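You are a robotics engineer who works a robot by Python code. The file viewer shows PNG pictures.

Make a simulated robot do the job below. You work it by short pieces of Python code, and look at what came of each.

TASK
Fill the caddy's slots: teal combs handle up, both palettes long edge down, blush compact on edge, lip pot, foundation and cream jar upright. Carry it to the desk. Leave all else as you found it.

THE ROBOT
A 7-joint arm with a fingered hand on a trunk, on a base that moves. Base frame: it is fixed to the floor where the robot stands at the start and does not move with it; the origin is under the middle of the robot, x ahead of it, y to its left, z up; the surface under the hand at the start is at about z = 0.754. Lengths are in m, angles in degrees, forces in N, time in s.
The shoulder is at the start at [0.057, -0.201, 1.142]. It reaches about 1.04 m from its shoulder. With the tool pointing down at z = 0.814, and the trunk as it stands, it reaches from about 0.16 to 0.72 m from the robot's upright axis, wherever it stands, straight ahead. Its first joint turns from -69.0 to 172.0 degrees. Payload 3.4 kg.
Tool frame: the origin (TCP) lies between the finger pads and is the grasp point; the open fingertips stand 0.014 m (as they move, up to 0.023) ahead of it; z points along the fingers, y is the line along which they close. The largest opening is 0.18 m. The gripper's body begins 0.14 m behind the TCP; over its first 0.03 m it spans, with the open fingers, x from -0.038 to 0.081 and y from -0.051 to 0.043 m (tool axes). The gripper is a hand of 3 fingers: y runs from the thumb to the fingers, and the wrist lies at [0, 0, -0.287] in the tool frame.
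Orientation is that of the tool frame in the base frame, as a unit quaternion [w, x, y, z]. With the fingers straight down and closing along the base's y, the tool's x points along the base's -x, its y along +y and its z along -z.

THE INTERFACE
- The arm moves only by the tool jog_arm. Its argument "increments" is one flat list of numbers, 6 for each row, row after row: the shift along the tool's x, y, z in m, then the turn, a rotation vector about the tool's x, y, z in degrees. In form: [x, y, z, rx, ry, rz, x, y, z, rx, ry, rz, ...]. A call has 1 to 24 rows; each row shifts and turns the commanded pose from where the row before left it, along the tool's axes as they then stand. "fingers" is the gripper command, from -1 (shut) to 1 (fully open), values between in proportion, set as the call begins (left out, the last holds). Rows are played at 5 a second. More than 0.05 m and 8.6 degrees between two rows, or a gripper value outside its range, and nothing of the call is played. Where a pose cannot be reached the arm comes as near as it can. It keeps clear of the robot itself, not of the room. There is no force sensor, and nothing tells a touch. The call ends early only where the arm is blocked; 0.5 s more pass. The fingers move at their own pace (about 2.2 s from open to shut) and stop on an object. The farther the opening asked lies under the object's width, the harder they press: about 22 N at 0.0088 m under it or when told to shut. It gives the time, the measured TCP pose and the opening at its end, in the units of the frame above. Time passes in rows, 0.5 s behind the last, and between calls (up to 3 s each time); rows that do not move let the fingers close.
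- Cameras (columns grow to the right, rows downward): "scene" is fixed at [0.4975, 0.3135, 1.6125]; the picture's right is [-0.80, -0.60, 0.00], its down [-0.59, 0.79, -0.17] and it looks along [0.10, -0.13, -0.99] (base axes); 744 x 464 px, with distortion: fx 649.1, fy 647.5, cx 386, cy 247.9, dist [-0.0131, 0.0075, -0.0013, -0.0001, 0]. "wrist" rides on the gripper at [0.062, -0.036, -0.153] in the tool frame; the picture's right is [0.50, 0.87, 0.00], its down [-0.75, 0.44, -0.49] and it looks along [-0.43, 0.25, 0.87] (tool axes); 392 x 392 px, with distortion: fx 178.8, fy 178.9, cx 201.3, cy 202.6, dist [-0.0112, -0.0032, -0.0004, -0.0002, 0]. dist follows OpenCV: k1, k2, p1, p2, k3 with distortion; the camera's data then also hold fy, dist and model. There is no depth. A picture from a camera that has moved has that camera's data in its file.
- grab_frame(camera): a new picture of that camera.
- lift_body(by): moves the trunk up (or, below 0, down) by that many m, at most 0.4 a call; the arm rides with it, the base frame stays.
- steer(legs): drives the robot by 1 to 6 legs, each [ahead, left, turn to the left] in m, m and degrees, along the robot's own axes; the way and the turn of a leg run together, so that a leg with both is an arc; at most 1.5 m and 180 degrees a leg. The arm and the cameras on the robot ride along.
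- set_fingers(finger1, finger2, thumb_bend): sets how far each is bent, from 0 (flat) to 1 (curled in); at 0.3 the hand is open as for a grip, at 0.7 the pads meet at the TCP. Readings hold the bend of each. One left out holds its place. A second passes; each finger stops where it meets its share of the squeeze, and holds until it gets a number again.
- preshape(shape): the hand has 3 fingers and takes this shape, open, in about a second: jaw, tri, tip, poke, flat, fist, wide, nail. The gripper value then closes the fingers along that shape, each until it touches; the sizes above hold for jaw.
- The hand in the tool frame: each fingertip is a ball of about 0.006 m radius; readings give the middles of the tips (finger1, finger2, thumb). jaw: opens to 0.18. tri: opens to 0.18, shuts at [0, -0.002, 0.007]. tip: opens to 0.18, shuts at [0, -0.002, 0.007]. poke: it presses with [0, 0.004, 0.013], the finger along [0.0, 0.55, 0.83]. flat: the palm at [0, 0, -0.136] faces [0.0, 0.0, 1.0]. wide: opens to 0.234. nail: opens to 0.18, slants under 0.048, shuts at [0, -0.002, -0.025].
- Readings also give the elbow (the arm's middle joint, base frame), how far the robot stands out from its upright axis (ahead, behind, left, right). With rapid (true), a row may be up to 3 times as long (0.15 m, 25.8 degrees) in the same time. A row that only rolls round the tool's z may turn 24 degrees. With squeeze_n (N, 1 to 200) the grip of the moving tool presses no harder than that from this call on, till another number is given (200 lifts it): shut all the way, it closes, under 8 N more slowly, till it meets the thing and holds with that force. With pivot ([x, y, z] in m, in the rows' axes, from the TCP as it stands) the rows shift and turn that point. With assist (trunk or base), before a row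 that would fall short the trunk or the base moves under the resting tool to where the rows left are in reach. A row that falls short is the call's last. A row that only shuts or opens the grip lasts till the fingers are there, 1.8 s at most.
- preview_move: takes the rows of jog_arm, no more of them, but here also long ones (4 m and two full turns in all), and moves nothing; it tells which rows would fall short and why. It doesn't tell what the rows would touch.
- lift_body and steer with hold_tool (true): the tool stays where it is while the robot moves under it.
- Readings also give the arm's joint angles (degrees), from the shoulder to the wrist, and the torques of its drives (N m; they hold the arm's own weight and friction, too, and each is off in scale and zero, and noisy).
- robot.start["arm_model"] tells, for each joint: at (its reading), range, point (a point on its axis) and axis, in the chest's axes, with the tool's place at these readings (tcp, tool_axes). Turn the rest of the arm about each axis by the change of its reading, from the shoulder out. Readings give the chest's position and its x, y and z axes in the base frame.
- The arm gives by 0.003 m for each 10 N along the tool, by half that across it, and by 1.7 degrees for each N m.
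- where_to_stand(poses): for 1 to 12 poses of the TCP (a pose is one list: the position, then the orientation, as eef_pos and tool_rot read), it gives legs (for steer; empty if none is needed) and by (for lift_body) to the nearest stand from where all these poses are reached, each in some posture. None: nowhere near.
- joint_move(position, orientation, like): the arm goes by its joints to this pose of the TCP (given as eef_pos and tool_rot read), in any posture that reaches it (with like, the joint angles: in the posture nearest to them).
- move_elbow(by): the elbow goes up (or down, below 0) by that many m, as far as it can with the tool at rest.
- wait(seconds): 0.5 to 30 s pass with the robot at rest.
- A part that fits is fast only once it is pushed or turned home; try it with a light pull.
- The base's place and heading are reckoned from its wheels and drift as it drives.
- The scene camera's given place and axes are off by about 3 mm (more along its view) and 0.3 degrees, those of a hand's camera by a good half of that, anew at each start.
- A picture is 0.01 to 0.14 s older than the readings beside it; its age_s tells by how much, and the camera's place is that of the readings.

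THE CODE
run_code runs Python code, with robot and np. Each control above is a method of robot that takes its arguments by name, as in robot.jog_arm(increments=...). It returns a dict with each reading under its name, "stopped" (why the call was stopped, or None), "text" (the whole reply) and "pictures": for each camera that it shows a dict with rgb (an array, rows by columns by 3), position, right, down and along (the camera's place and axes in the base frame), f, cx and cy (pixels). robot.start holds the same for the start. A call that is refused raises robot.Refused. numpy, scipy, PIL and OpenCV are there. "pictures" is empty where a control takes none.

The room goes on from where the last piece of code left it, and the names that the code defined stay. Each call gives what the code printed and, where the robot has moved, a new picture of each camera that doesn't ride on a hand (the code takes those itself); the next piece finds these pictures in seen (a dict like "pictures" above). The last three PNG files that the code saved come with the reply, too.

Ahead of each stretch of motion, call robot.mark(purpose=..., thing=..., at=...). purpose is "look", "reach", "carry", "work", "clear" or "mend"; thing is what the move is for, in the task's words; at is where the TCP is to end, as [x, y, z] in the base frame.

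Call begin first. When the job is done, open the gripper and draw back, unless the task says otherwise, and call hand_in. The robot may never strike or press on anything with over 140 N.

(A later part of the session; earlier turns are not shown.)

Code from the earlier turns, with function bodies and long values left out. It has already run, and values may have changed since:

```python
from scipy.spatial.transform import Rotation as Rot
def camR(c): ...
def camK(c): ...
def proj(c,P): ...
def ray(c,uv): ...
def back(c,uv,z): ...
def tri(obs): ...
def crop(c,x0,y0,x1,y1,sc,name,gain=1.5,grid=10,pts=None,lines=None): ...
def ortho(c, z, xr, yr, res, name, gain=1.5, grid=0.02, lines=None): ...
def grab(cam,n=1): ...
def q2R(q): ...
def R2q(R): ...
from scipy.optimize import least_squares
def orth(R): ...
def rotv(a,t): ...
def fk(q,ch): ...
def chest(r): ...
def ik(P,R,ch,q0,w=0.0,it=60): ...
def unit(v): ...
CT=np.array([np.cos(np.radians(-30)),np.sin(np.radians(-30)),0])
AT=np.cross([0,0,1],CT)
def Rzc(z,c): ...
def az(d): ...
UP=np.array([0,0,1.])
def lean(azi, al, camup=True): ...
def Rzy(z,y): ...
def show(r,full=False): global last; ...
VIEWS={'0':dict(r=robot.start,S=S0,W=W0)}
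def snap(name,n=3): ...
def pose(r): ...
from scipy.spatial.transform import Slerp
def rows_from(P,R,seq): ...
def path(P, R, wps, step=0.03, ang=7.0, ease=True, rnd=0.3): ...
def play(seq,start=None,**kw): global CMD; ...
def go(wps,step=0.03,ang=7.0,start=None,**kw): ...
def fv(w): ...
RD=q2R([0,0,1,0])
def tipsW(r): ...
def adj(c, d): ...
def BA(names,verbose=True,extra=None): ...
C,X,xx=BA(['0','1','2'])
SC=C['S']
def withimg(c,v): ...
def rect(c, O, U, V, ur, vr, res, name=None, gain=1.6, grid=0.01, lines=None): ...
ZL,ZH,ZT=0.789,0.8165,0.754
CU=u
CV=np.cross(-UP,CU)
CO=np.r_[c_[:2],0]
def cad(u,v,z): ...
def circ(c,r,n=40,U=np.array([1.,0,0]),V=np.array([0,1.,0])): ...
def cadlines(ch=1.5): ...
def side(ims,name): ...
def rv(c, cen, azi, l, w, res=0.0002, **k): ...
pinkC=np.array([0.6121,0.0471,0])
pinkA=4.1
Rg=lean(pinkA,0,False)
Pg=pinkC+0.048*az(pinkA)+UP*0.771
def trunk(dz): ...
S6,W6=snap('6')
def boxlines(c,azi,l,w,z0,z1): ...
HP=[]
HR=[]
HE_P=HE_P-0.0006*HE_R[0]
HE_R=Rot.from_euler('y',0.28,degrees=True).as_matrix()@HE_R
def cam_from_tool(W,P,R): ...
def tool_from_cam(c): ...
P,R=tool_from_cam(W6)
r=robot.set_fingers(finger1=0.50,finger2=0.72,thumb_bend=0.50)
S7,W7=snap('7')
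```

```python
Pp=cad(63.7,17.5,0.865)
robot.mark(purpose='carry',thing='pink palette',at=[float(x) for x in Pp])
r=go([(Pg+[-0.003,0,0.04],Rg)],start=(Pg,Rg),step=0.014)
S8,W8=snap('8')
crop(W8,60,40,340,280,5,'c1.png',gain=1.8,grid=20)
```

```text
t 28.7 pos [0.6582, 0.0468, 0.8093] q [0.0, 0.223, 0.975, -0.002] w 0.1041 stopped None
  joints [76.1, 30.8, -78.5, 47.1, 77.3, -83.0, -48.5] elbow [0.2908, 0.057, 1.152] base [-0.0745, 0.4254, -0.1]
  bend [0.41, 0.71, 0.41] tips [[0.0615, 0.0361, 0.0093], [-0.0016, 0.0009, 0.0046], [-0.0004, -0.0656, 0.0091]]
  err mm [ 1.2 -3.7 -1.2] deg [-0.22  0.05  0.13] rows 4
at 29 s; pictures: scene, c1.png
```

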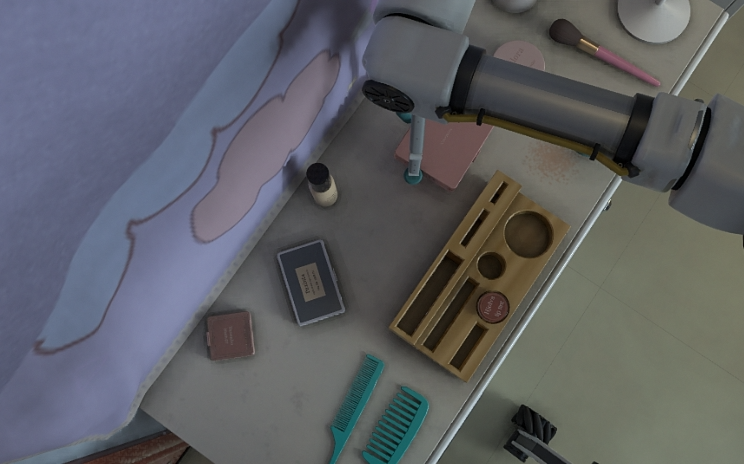

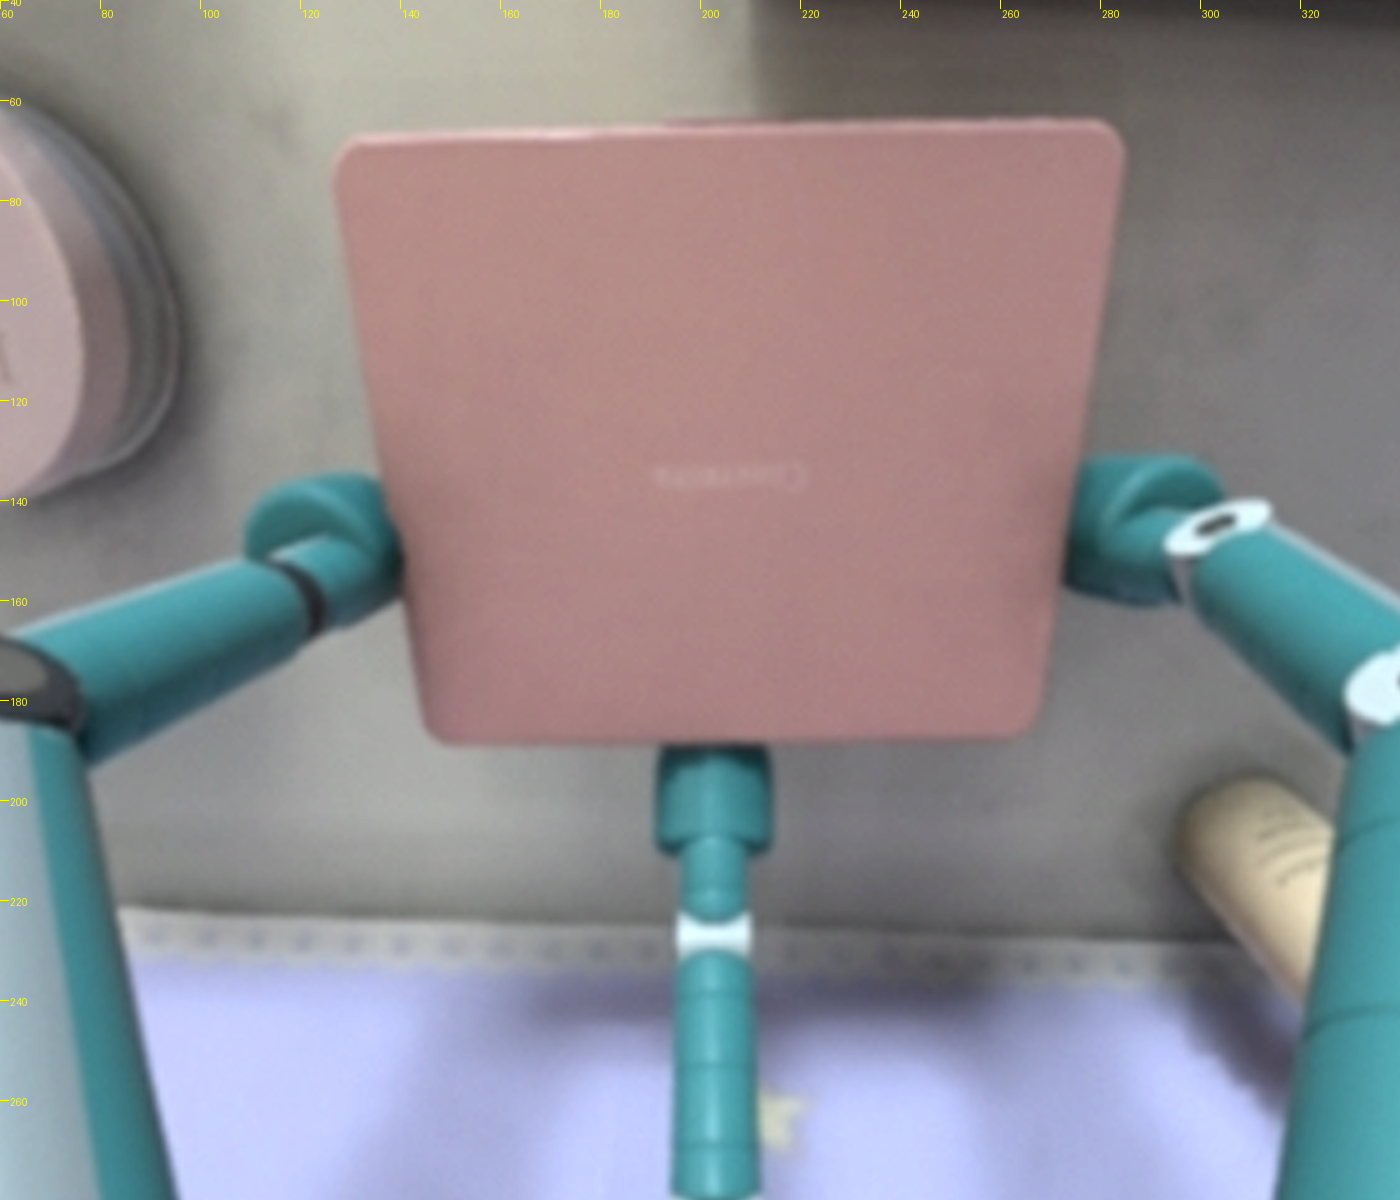

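```python
from scipy.ndimage import map_coordinates, gaussian_filter
def samp(a,b,n,m=0.1):
    a=np.array(a,float);b=np.array(b,float);t=np.linspace(m,1-m,n)[:,None];return a+(b-a)*t,np.tile(unit(b-a),(n,1))
def cat(L): return np.vstack([l[0] for l in L]),np.vstack([l[1] for l in L])
def findedges(c,Pn,Tn,rng=3.0,feat=None,thr=4):
    uv=proj(c,Pn);t=proj(c,Pn+Tn*1e-4)-uv;t/=np.linalg.norm(t,axis=1,keepdims=True);n=np.c_[-t[:,1],t[:,0]]
    im=c['rgb'].astype(float);im=im if feat is None else feat(im)[...,None]
    s=np.arange(-rng-1,rng+1.01,0.25)
    prof=0
    for o in(-1,0,1):
        g=uv[:,None,:]+s[None,:,None]*n[:,None,:]+o*t[:,None,:]
        prof=prof+np.stack([map_coordinates(im[...,k],[g[...,1],g[...,0]],order=1,mode='nearest') for k in range(im.shape[2])],-1)/3
    G=np.linalg.norm(prof[:,6:]-prof[:,:-6],axis=2);ss=s[3:-3]
    i=G.argmax(1);ok=(i>0)&(i<len(ss)-1)&(G.max(1)>thr)
    H,Wd=im.shape[:2];ok&=(uv[:,0]>3)&(uv[:,0]<Wd-4)&(uv[:,1]>3)&(uv[:,1]<H-4)
    i=np.clip(i,1,len(ss)-2);k=np.arange(len(i));a,b,d=G[k,i-1],G[k,i],G[k,i+1]
    off=ss[i]+0.25*np.clip(0.5*(a-d)/(a-2*b+d-1e-9),-1,1)
    return uv+off[:,None]*n,n,ok
def edgefit(model,x0,sig,rngs=(4,2.5,1.5),px=0.5):
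    # model(x)-> list of (cam, points, tangents, feat)
    x=np.array(x0,float);x0=x.copy();sig=np.array(sig,float)
    for rg in rngs:
        E=[findedges(c,Pn,Tn,rg,f) for c,Pn,Tn,f in model(x)]
        def res(x):
            return np.concatenate([(x-x0)/sig]+[(((proj(m[0],m[1])-e)*n).sum(1)/px)[ok] for m,(e,n,ok) in zip(model(x),E)])
        s=least_squares(res,x,loss='cauchy',f_scale=1.5,x_scale=sig);x=s.x
    rr=s.fun[len(x):]*px
    print('fit: n',len(rr),'median px',round(float(np.median(np.abs(rr))),2))
    return x
def rectpts(c,R,l,w,n=20,sides=(0,1,2,3),m=0.1):
    # R columns: long axis, short axis, normal
    q=[c+a*l/2*R[:,0]+b*w/2*R[:,1] for a,b in[(-1,-1),(1,-1),(1,1),(-1,1),(-1,-1)]]
    return cat([samp(q[i],q[i+1],n,m) for i in sides])
def rectline(c,R,l,w): return np.array([c+a*l/2*R[:,0]+b*w/2*R[:,1] for a,b in[(-1,-1),(1,-1),(1,1),(-1,1),(-1,-1)]])
def Rflat(azi): return np.c_[az(azi-90),az(azi),UP]
red=lambda im: im[...,0]-im[...,1]
def m1(x):
    c=np.array([x[0],x[1],x[5]]);R=Rflat(x[2]);p,t=rectpts(c,R,x[3],x[4])
    return [(W6,p,t,red),(SC,*rectpts(c,R,x[3],x[4],sides=(0,1,2)),red),(C['0'],*rectpts(c,R,x[3],x[4],sides=(1,2,3)),red)]
x=edgefit(m1,[0.6121,0.0471,4.1,0.1115,0.091,0.773],[.003,.003,2,.003,.003,.003]);print(x)
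I3=np.eye(3);Z3=np.zeros(3)
def inhand(W,c0,R0,l,w,feat,sides=(0,1,2,3),sig=(0.003,4),rngs=(6,3,1.5)):
    ct=cam_from_tool(W,Z3,I3)
    f=lambda x:(c0+x[:3],Rot.from_rotvec(np.radians(x[3:])).as_matrix()@R0)
    x=edgefit(lambda x:[(ct,*rectpts(*f(x),l,w,sides=sides),feat)],np.zeros(6),[sig[0]]*3+[sig[1]]*3,rngs)
    print(' shift mm',(x[:3]*1000).round(1),'rot',x[3:].round(2));return f(x)
c0=Rg.T@(pinkC+UP*0.773-Pg)+0.002*AT;R0=Rg.T@Rflat(pinkA)
pinkL,pinkW=x[3],x[4]
oc,oR=inhand(W7,c0,R0,pinkL,pinkW,red)
oc,oR=inhand(W8,c0,R0,pinkL,pinkW,red)
B=np.c_[CT,AT,[0,0,1]];print(B.T@oc,B.T@oR)
crop(cam_from_tool(W8,Z3,I3),60,40,340,280,5,'c1.png',gain=1.8,grid=20,lines=[rectline(oc,oR,pinkL,pinkW)],pts=np.array(last['fingertips']))
```

```text
fit: n 200 median px 0.18
[0.6115 0.0466 3.9527 0.1114 0.0918 0.7735]
fit: n 78 median px 0.17
 shift mm [ 0.2  2.2 -0.5] rot [ 0.34  0.04 -0.48]
fit: n 80 median px 0.19
 shift mm [1.1 1.1 0.7] rot [-1.09 -1.8  -0.91]
[ 0.0484  0.0035 -0.0018] [[-0.016  -0.9992  0.0367]
 [-0.9999  0.0159 -0.0011]
 [ 0.0005 -0.0367 -0.9993]]
at 29 s; pictures: c1.png
```

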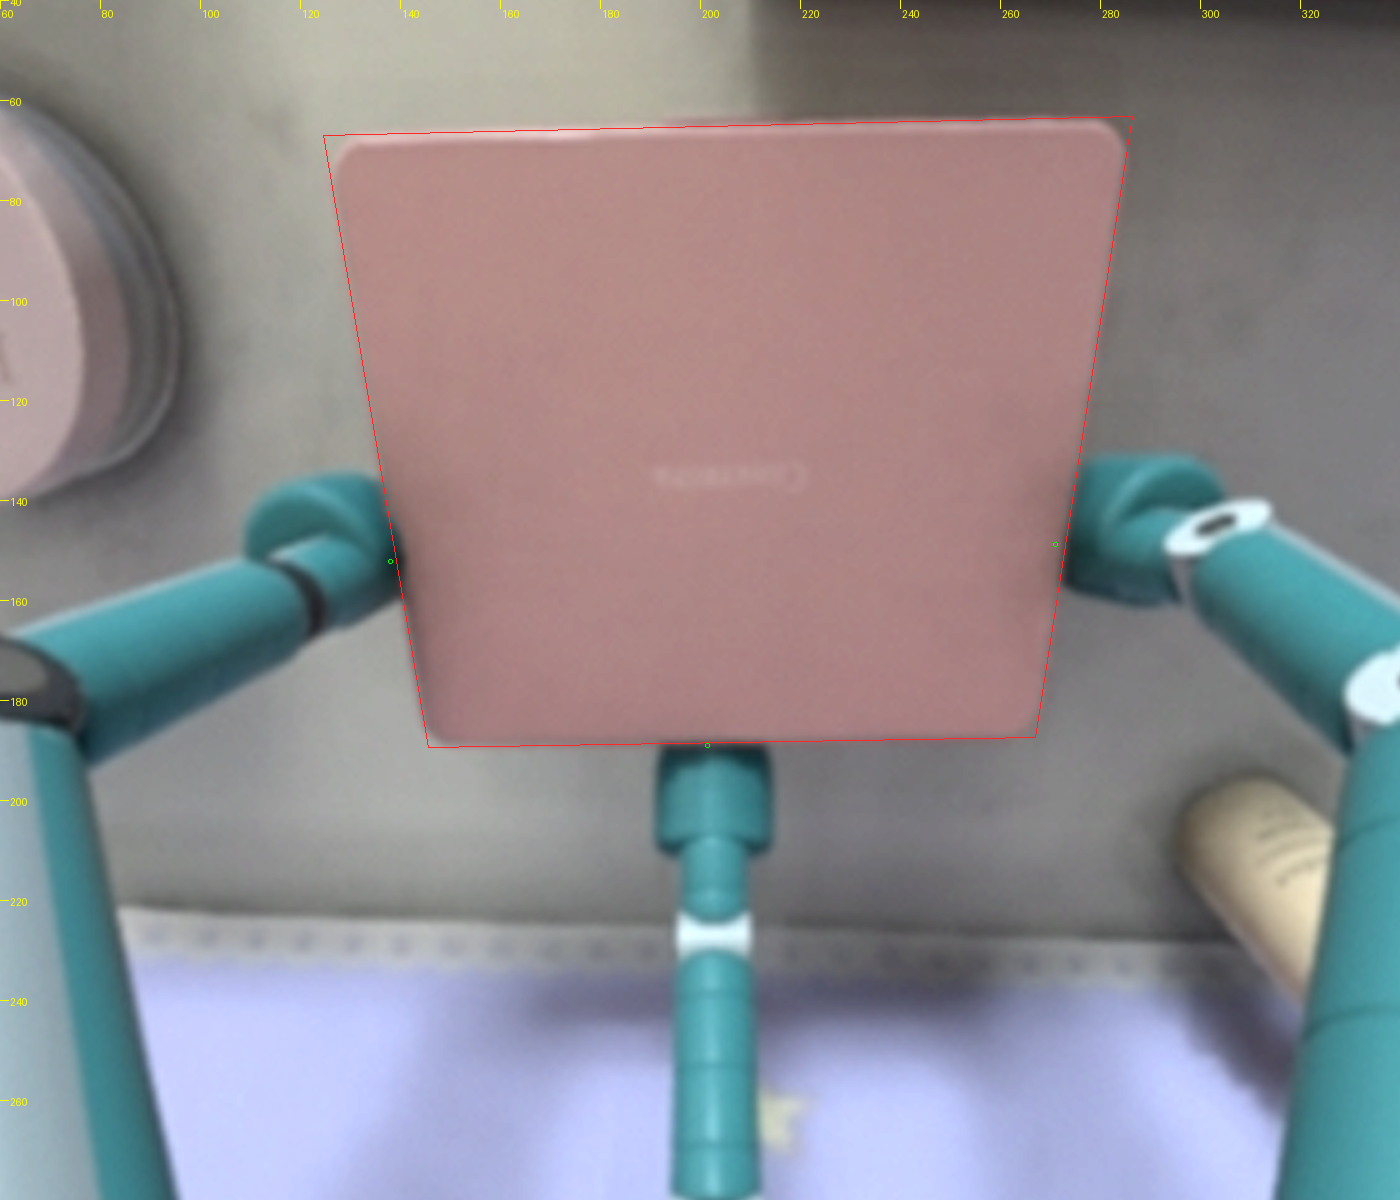

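```python
RUP=np.c_[CU,UP,CV]
def tool_for(oc,oR,cw,Rw):
    R=Rw@oR.T;return cw-R@oc,R
def slerp(Ra,Rb,t): return Slerp([0,1],Rot.from_matrix([Ra,Rb]))(t).as_matrix()
Ph,Rh=tool_for(oc,oR,cad(63.7,17.5+9.5,ZH+0.012+pinkW/2),RUP);print(Ph)
P,R=tool_from_cam(W8);print(P)
P=(P+np.array([0.657,0.0505,0.8105]))/2
wps=[(np.array([0.635,0.07,0.895]),slerp(Rg,Rh,0.15)),(np.array([0.56,0.16,0.955]),slerp(Rg,Rh,0.6)),(Ph+[0.002,-0.004,0.025],Rh),(Ph,Rh)]
seq=path(P,Rg,wps,step=0.03,ang=6.5);print(len(seq))
print(robot.preview_move(increments=rows_from(P,Rg,seq))['text'])
r=play(seq,start=(P,Rg))
S9,W9=snap('9')
oc,oR=inhand(W9,oc,oR,pinkL,pinkW,red)
P,R=tool_from_cam(W9)
crop(W9,0,0,392,392,3.5,'c1.png',gain=1.8,grid=20,lines=cadlines()+[rectline(P+R@oc,R@oR,pinkL,pinkW)])
```

```text
[0.4993 0.2206 0.9226]
[0.6566 0.0491 0.8115]
17
every row is in reach
fingertips at the last pose, as now bent (base frame): [[0.505, 0.282, 0.887], [0.505, 0.219, 0.924], [0.51, 0.163, 0.888]]
t 33.4 pos [0.5012, 0.219, 0.9229] q [0.664, 0.178, 0.699, 0.196] w 0.1042 stopped None
  joints [27.6, 59.3, -78.2, 115.9, -60.6, -63.6, 56.1] elbow [0.0554, -0.0916, 1.0407] base [-0.0745, 0.4254, -0.1]
  bend [0.41, 0.72, 0.41] tips [[0.0615, 0.0361, 0.0093], [-0.0012, -0.0002, 0.0043], [-0.0004, -0.0656, 0.0091]]
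  err mm [ 1.9 -1.6  0.3] deg [-0.19  0.24  0.24] rows 17
fit: n 80 median px 0.21
 shift mm [ 1.  -1.2  1. ] rot [-0.77 -2.39 -0.35]
at 33 s; pictures: scene, c1.png
```

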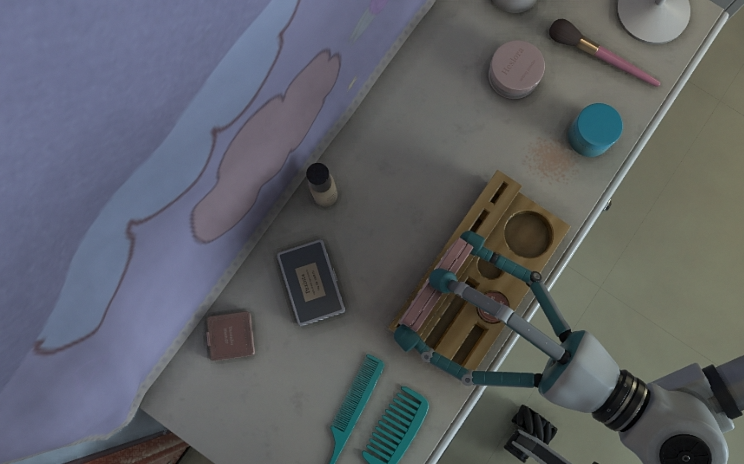

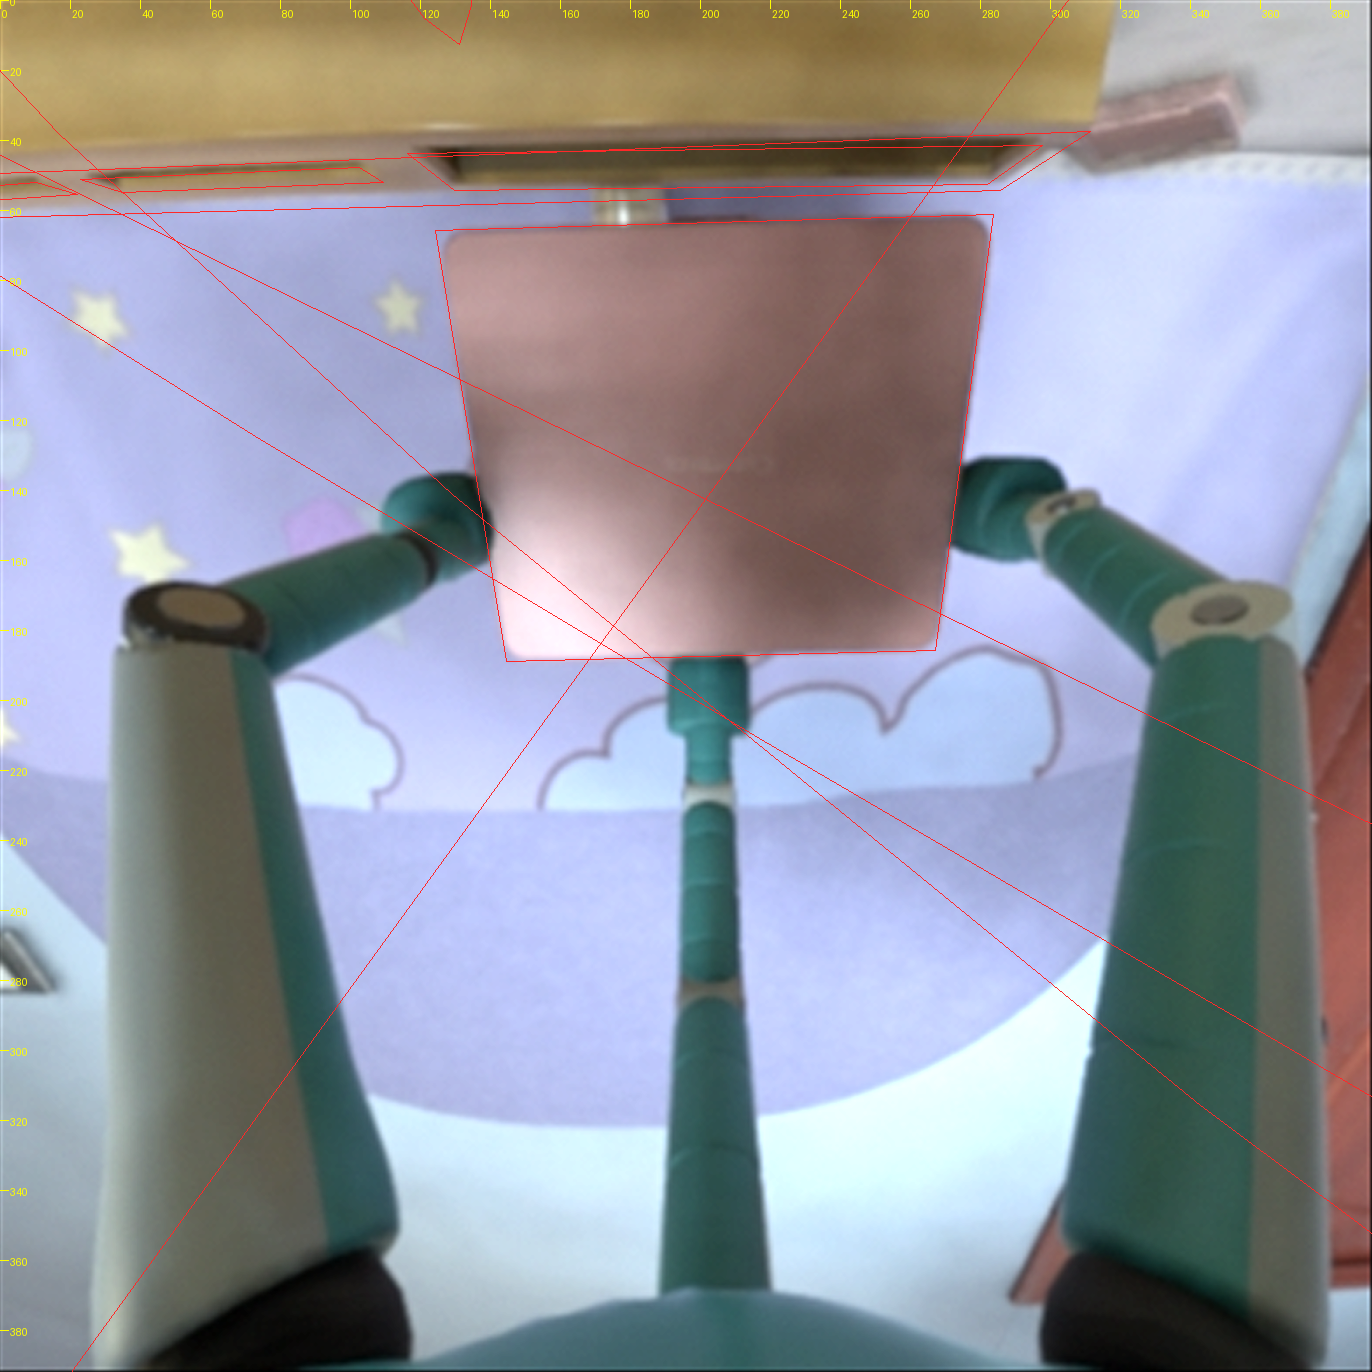

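```python
def vis(c,L,n=12):
    out=[]
    for l in L:
        l=np.array(l)
        if len(l)<10: l=np.vstack([np.linspace(l[i],l[i+1],n) for i in range(len(l)-1)])
        Q=(l-c['position'])@camR(c).T;ok=(Q[:,2]>0.01)&(np.hypot(Q[:,0],Q[:,1])<1.9*Q[:,2])
        cur=[]
        for p,o in zip(l,ok):
            if o:cur.append(p)
            else:
                if len(cur)>1:out.append(np.array(cur))
                cur=[]
        if len(cur)>1:out.append(np.array(cur))
    return out
_crop=crop
def crop(c,*a,lines=None,**k): return _crop(c,*a,lines=None if lines is None else vis(c,lines),**k)
def box3(c,R,l,w,t):
    a=rectline(c,R,l,w);b=a-t*R[:,2]
    return [a,b]+[np.array([a[i],b[i]]) for i in range(4)]
def tocad(p): return np.array([(p-CO)@CU*1000,(p-CO)@CV*1000,p[2]])
cw,Rw=P+R@oc,R@oR
print(tocad(cw),np.degrees(Rot.from_matrix(RUP.T@Rw).as_rotvec()))
Sn=withimg(SC,S9)
a=crop(Sn,380,220,500,360,7,None,gain=2);b=crop(Sn,380,220,500,360,7,None,gain=2,lines=box3(cw,Rw,pinkL,pinkW,0.019),pts=np.array(last['fingertips'])@R.T+P)
side([a,b],'c0.png')
ztop=cw[2]+pinkW/2
rect(Sn,CO+ztop*UP,CU,CV,(-0.03,0.15),(-0.01,0.05),0.00012,'c2.png',gain=2)
crop(W9,0,15,340,85,5,'c1.png',gain=1.8)
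print(ztop)
```

```text
[65.0686 26.1164  0.8723] [2.2442 0.0071 0.7523]
0.9182459640292958
at 33 s; pictures: c0.png, c2.png, c1.png
```

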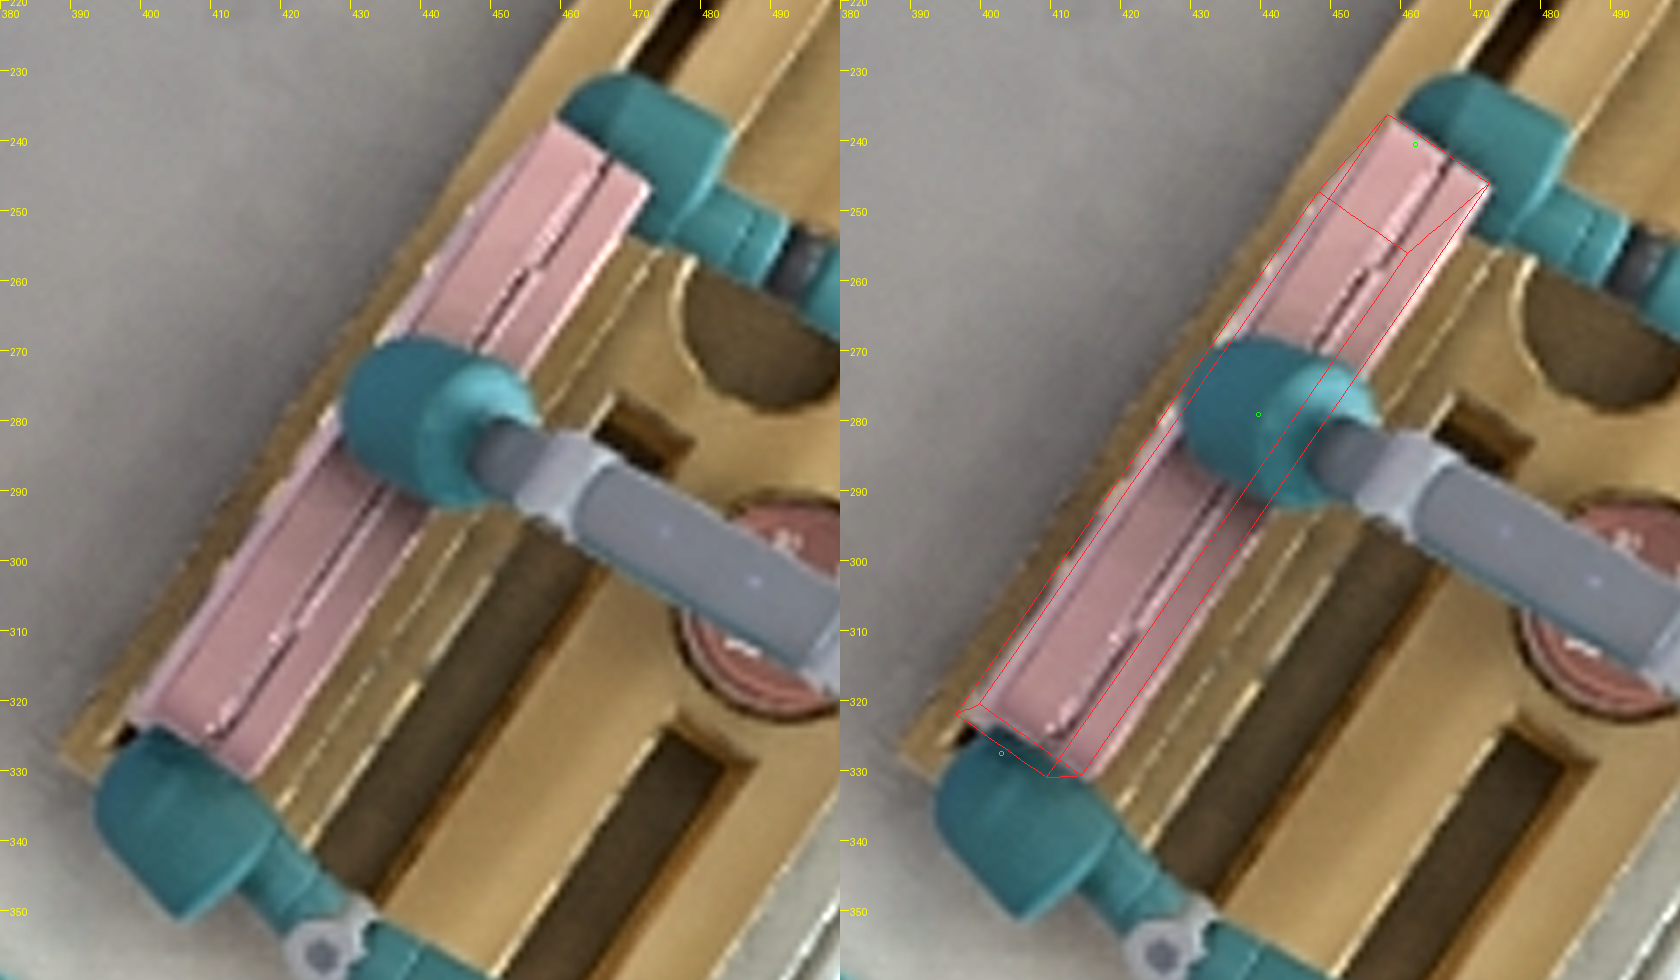

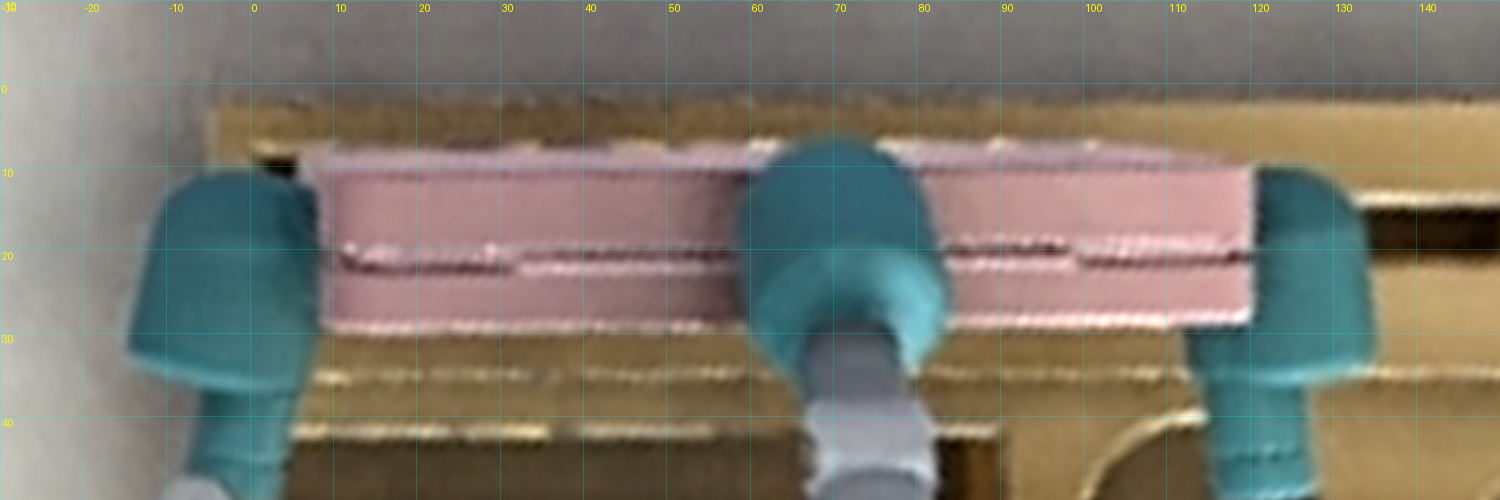

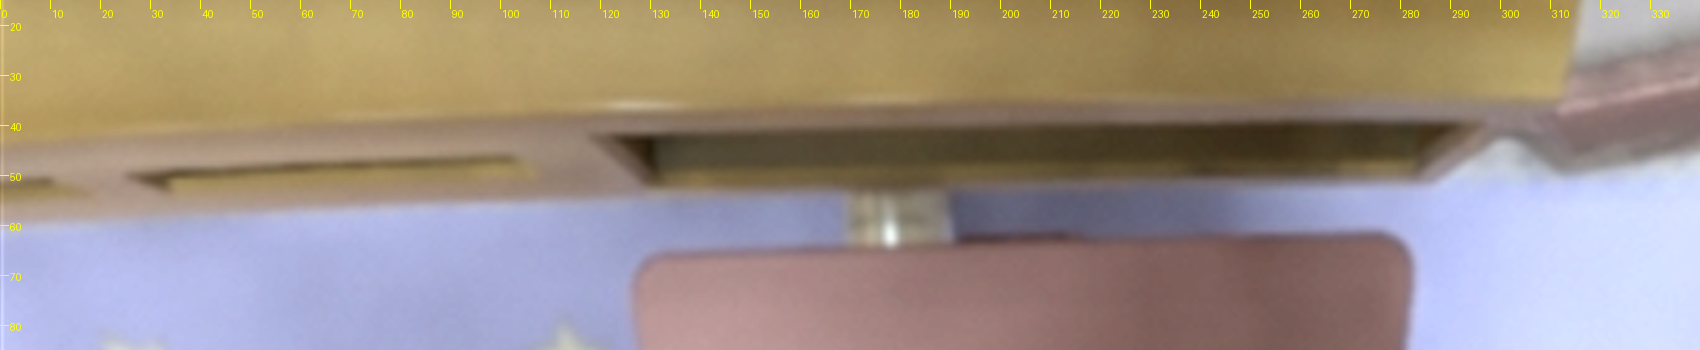

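```python
def corrected(P,R,cw,du=0,dv=0,dz=0,ru=0,rz=0,rv_=0):
    # shift (mm, caddy axes) and turn (deg about CU, UP, CV) the held thing about the point cw
    D=Rot.from_rotvec(np.radians(ru*CU+rz*UP+rv_*CV)).as_matrix()
    return cw+D@(P-cw)+(du*CU+dv*CV+dz*UP)/1000,D@R
P1,R1=corrected(P,R,cw,du=-1.0,dv=-0.2,dz=-3,ru=-2.4,rz=-0.3,rv_=-0.8)
seq=path(P,R,[(P1,R1)],step=0.01,ang=1.5)+[(P1-UP*d,R1) for d in (0.003,0.008,0.014,0.022,0.031,0.040,0.046,0.050)]
r=play(seq,start=(P,R))
S10,W10=snap('10')
oc2,oR2=inhand(W10,oc,oR,pinkL,pinkW,red,sides=(1,2,3))
P,R=tool_from_cam(W10)
crop(W10,0,0,392,392,3,'c1.png',gain=1.8,grid=20,lines=cadlines())
crop(withimg(SC,S10),380,220,560,400,6,'c0.png',gain=2,lines=cadlines())
```

```text
t 36.0 pos [0.5014, 0.2191, 0.8694] q [0.648, 0.188, 0.711, 0.196] w 0.1042 stopped None
  joints [26.3, 56.3, -79.6, 109.3, -62.2, -62.6, 60.4] elbow [0.057, -0.0776, 1.0244] base [-0.0745, 0.4254, -0.1]
  bend [0.41, 0.72, 0.41] tips [[0.0615, 0.0361, 0.0093], [-0.0012, -0.0002, 0.0043], [-0.0004, -0.0656, 0.0091]]
  err mm [-0.4 -1.4  0.5] deg [ 0.3   0.04 -0.22] rows 10
fit: n 26 median px 0.26
 shift mm [ 1.9  1.6 -0.4] rot [ 3.11 -5.37  2.1 ]
at 36 s; pictures: scene, c1.png, c0.png
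```

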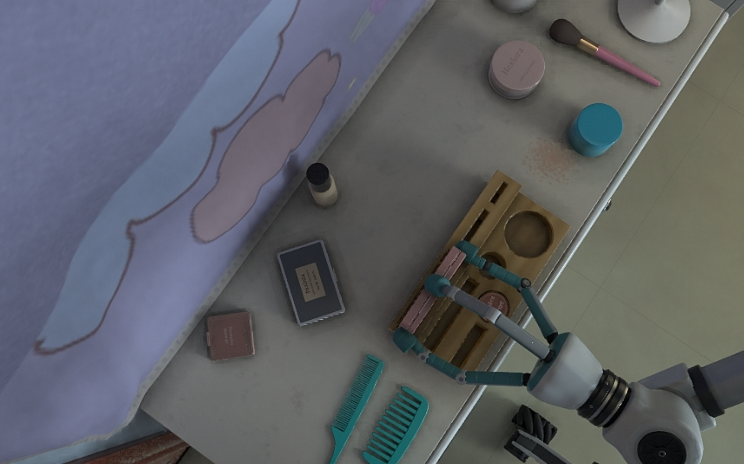

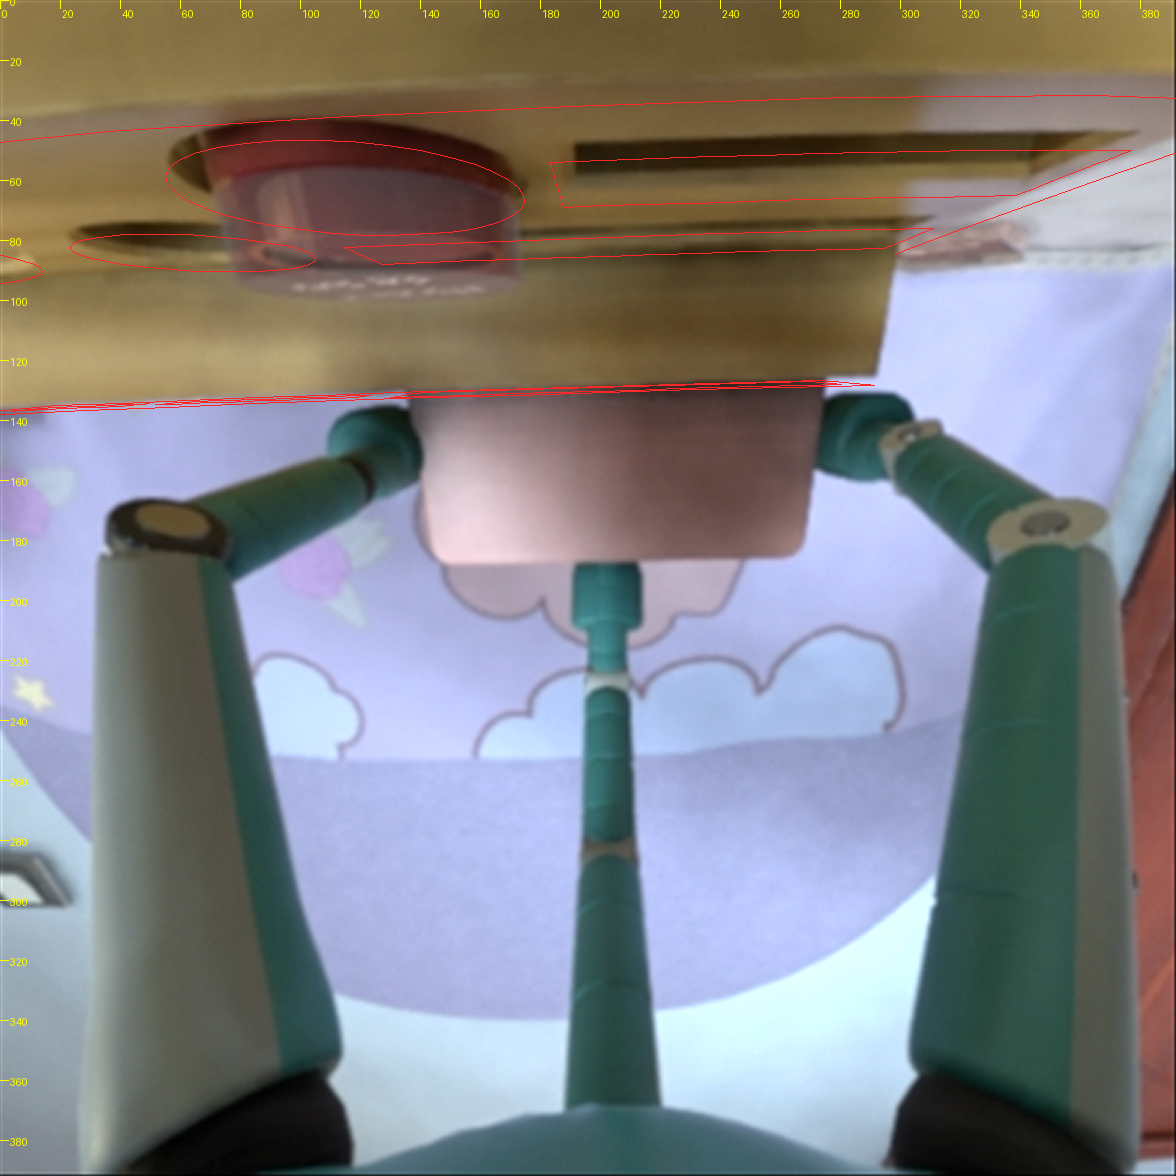

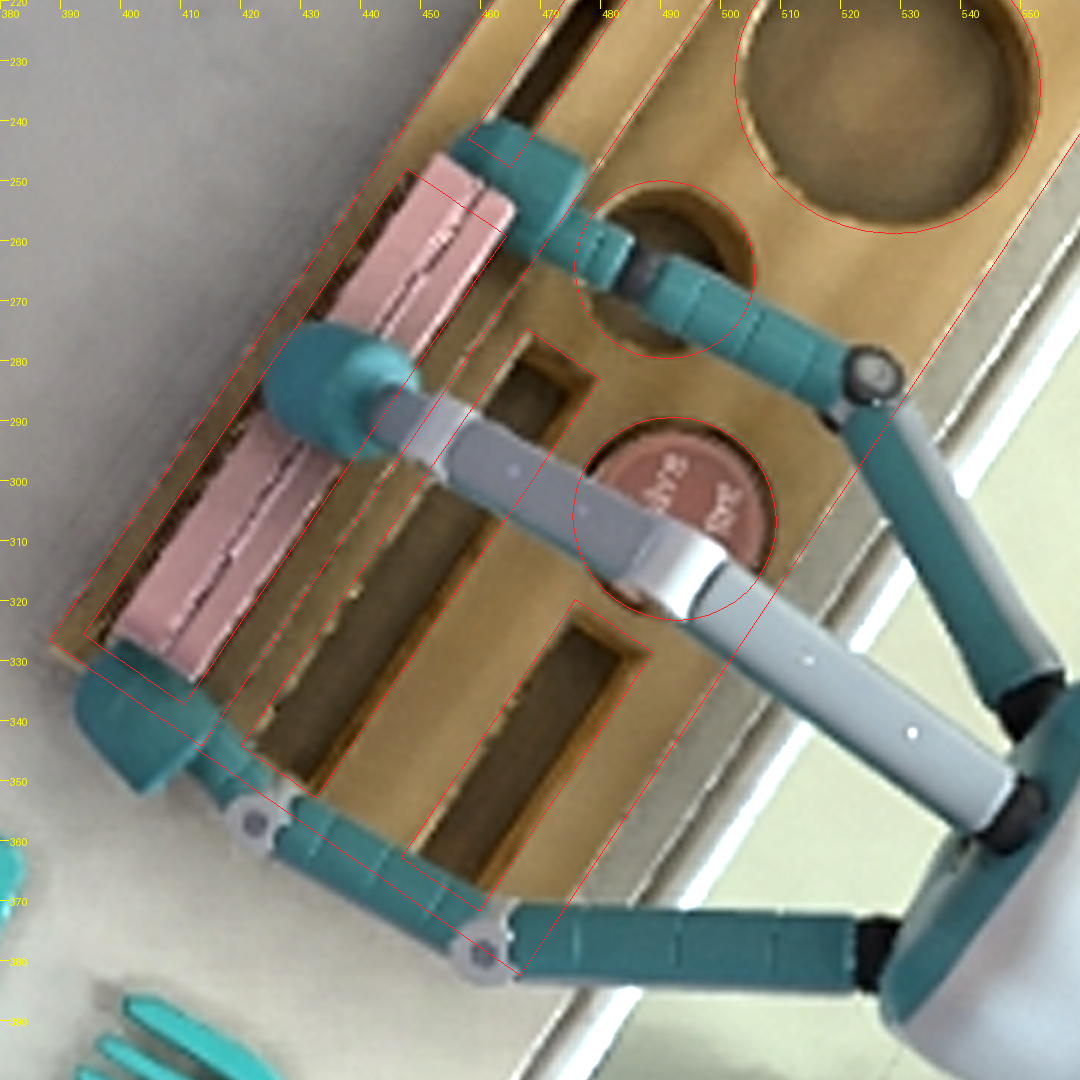

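```python
P,R=seq[-1]
robot.mark(purpose='clear',thing='pink palette',at=[0.46,0.22,0.91])
r=robot.set_fingers(finger1=0.38,finger2=0.68,thumb_bend=0.38);show(r)
P2=P+CV*0.045+UP*0.04
r=go([(P+CV*0.02+UP*0.008,R),(P2,R)],start=(P,R),step=0.02)
r=robot.set_fingers(finger1=0.40,finger2=0.76,thumb_bend=0.40);show(r)
S11,W11=snap('11')
crop(W11,0,0,392,392,3,'c1.png',gain=1.8,grid=20,lines=cadlines())
crop(withimg(SC,S11),380,220,620,440,5,'c0.png',gain=2)
```

```text
t 37.2 pos [0.5016, 0.2191, 0.8693] q [0.648, 0.188, 0.711, 0.196] w 0.1205 stopped None
  joints [26.3, 56.3, -79.6, 109.3, -62.2, -62.6, 60.4] elbow [0.0566, -0.0779, 1.0255] base [-0.0745, 0.4254, -0.1]
  bend [0.38, 0.68, 0.38] tips [[0.0677, 0.0388, 0.0072], [-0.0087, 0.0053, 0.0072], [0.0, -0.0769, 0.0065]]
t 38.7 pos [0.4565, 0.2183, 0.9082] q [0.648, 0.188, 0.712, 0.194] w 0.1207 stopped None
  joints [24.2, 61.5, -80.7, 120.4, -61.7, -67.5, 56.1] elbow [0.0384, -0.0992, 1.0505] base [-0.0745, 0.4254, -0.1]
  bend [0.38, 0.68, 0.38] tips [[0.0677, 0.0388, 0.0072], [-0.0087, 0.0053, 0.0072], [0.0, -0.0769, 0.0065]]
  err mm [-0.3 -0.6 -0.7] deg [ 0.11  0.16 -0.35] rows 5
t 39.5 pos [0.4565, 0.2184, 0.9082] q [0.648, 0.188, 0.711, 0.195] w 0.1138 stopped None
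  joints [24.2, 61.4, -80.7, 120.3, -61.7, -67.5, 56.1] elbow [0.0372, -0.1013, 1.0451] base [-0.0745, 0.4254, -0.1]
  bend [0.4, 0.76, 0.4] tips [[0.064, 0.0364, 0.0065], [0.01, -0.0053, -0.0035], [0.0004, -0.0739, 0.0067]]
at 40 s; pictures: scene, c1.png, c0.png
```

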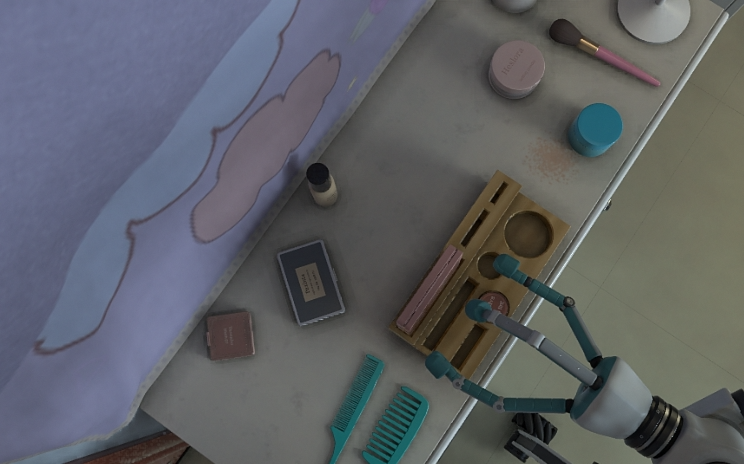

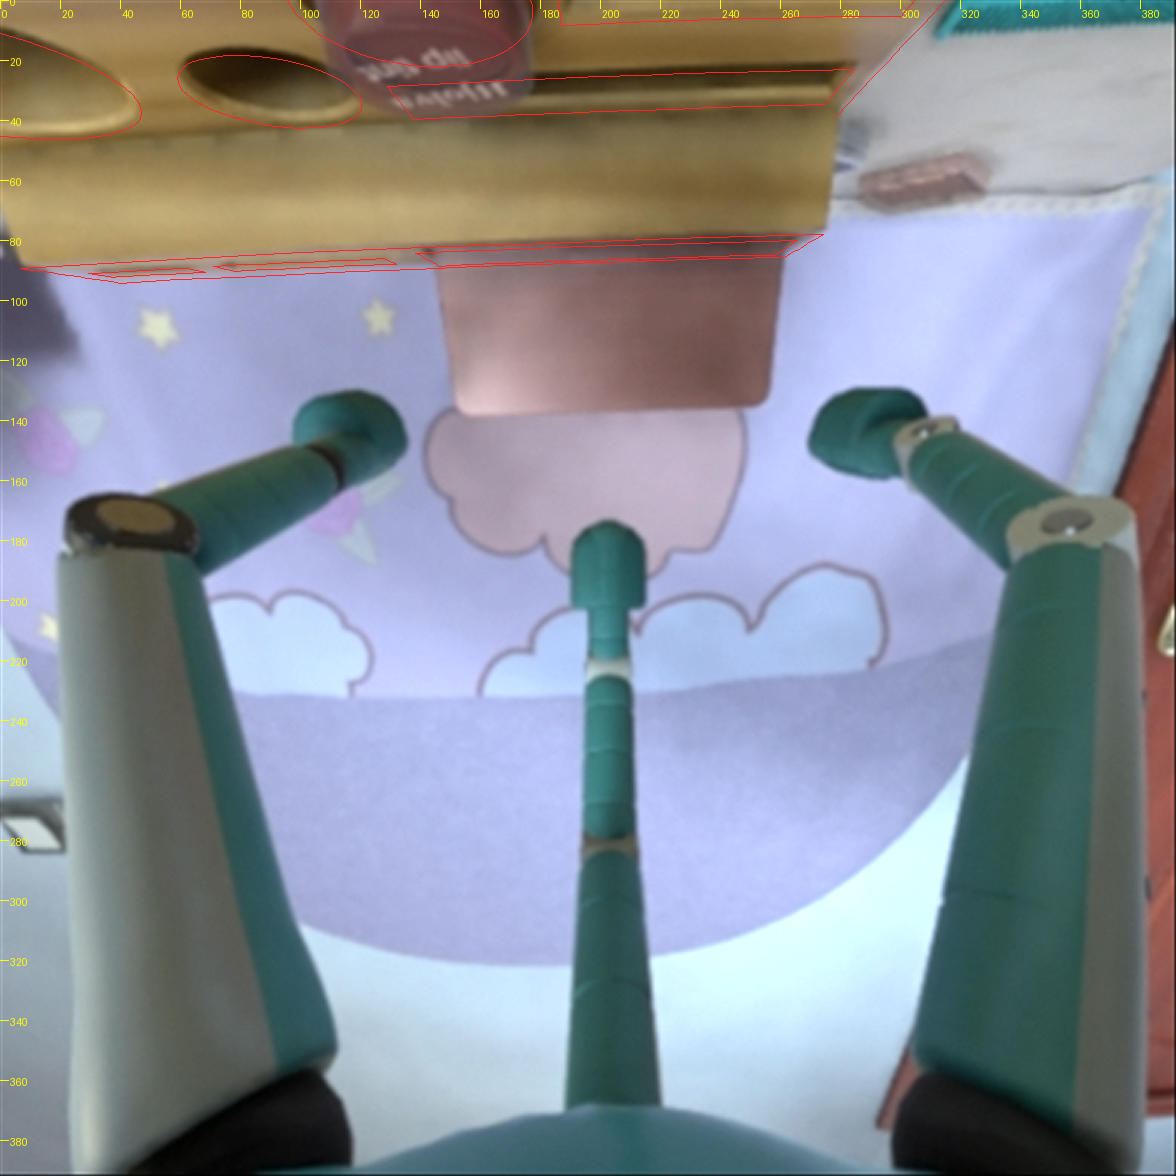

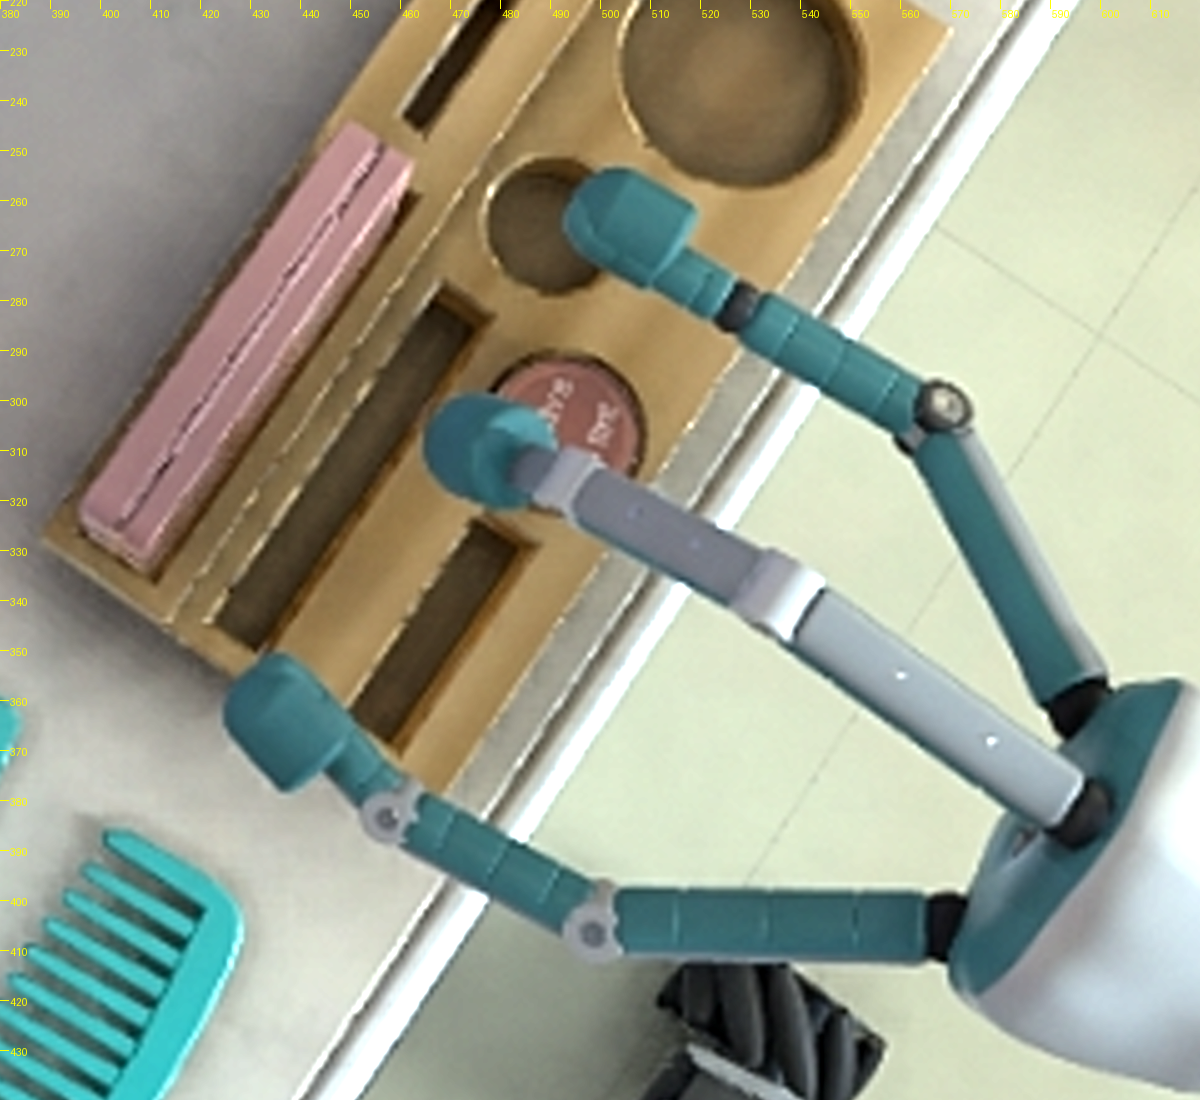

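```python
greyC=np.array([0.6385,0.3021,0]);greyA=55.5;greyL,greyW,greyT=0.1005,0.063,0.0135
Rg=lean(greyA,15,True)
pin=CT*0.0315+np.array([0,0,0.007])
Pg=greyC-0.012*az(greyA)+UP*(ZT+0.0078)-Rg@pin
print(Pg)
P,R=P2,R
def track(seq,q=None,ch=None,show_=True,every=3):
    q=np.array(last['joint angles']) if q is None else q;ch=ch or chest(last)
    for i,(P_,R_) in enumerate(seq):
        q,e=ik(P_,R_,ch,q,w=0.03,it=20)
        if show_ and(i%every==0 or i==len(seq)-1 or e>1e-3):
            pts=fk(q,ch)[2];print(i,P_.round(3),q.round(0),round(e,4),'elbow',pts[3].round(2),'wrist',pts[5].round(2))
    return q
wps=[(np.array([0.50,0.23,0.945]),slerp(R,Rg,0.35)),(np.array([0.59,0.255,0.90]),slerp(R,Rg,0.85)),(Pg+0.045*UP,Rg)]
seq=path(P,R,wps,step=0.03,ang=7.5);print(len(seq));track(seq)
print(robot.preview_move(increments=rows_from(P,R,seq))['text'])
```

```text
[0.6134 0.2656 0.7604]
21
0 [0.46  0.22  0.914] [ 23.  60. -78. 122. -58. -68.  55.] 0.0 elbow [ 0.04 -0.1   1.04] wrist [0.17 0.22 0.95]
3 [0.477 0.224 0.936] [ 21.  49. -66. 129. -38. -81.  47.] 0.0 elbow [ 0.05 -0.05  0.98] wrist [0.21 0.27 1.02]
6 [0.498 0.229 0.945] [ 22.  33. -54. 130. -23. -96.  44.] 0.0 elbow [0.09 0.03 0.93] wrist [0.26 0.31 1.08]
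9 [0.523 0.236 0.941] [  27.   19.  -41.  123.  -12. -107.   46.] 0.0 elbow [0.13 0.12 0.91] wrist [0.33 0.32 1.14]
12 [0.553 0.243 0.929] [  33.    9.  -30.  112.   -4. -114.   53.] 0.0 elbow [0.17 0.18 0.93] wrist [0.41 0.31 1.17]
13 [0.562 0.246 0.924] [  35.    6.  -27.  107.   -1. -115.   56.] 0.0018 elbow [0.19 0.19 0.93] wrist [0.44 0.3  1.18]
14 [0.572 0.249 0.917] [  37.    4.  -23.  103.    3. -115.   60.] 0.0071 elbow [0.2  0.2  0.94] wrist [0.46 0.29 1.18]
15 [0.581 0.252 0.909] [  40.    3.  -20.   99.    6. -115.   64.] 0.009 elbow [0.21 0.21 0.95] wrist [0.49 0.27 1.18]
16 [0.589 0.255 0.901] [  41.    3.  -18.   95.   10. -115.   69.] 0.0075 elbow [0.22 0.21 0.96] wrist [0.51 0.26 1.18]
18 [0.604 0.261 0.855] [  42.    3.  -14.   85.   17. -111.   76.] 0.0 elbow [0.23 0.21 0.97] wrist [0.55 0.23 1.13]
20 [0.613 0.266 0.805] [  42.    5.  -14.   77.   24. -104.   81.] 0.0 elbow [0.23 0.2  0.97] wrist [0.57 0.2  1.08]
every row is in reach
fingertips at the last pose, as now bent (base frame): [[0.688, 0.258, 0.808], [0.619, 0.271, 0.812], [0.583, 0.332, 0.808]]
at 40 s; pictures: scene
```

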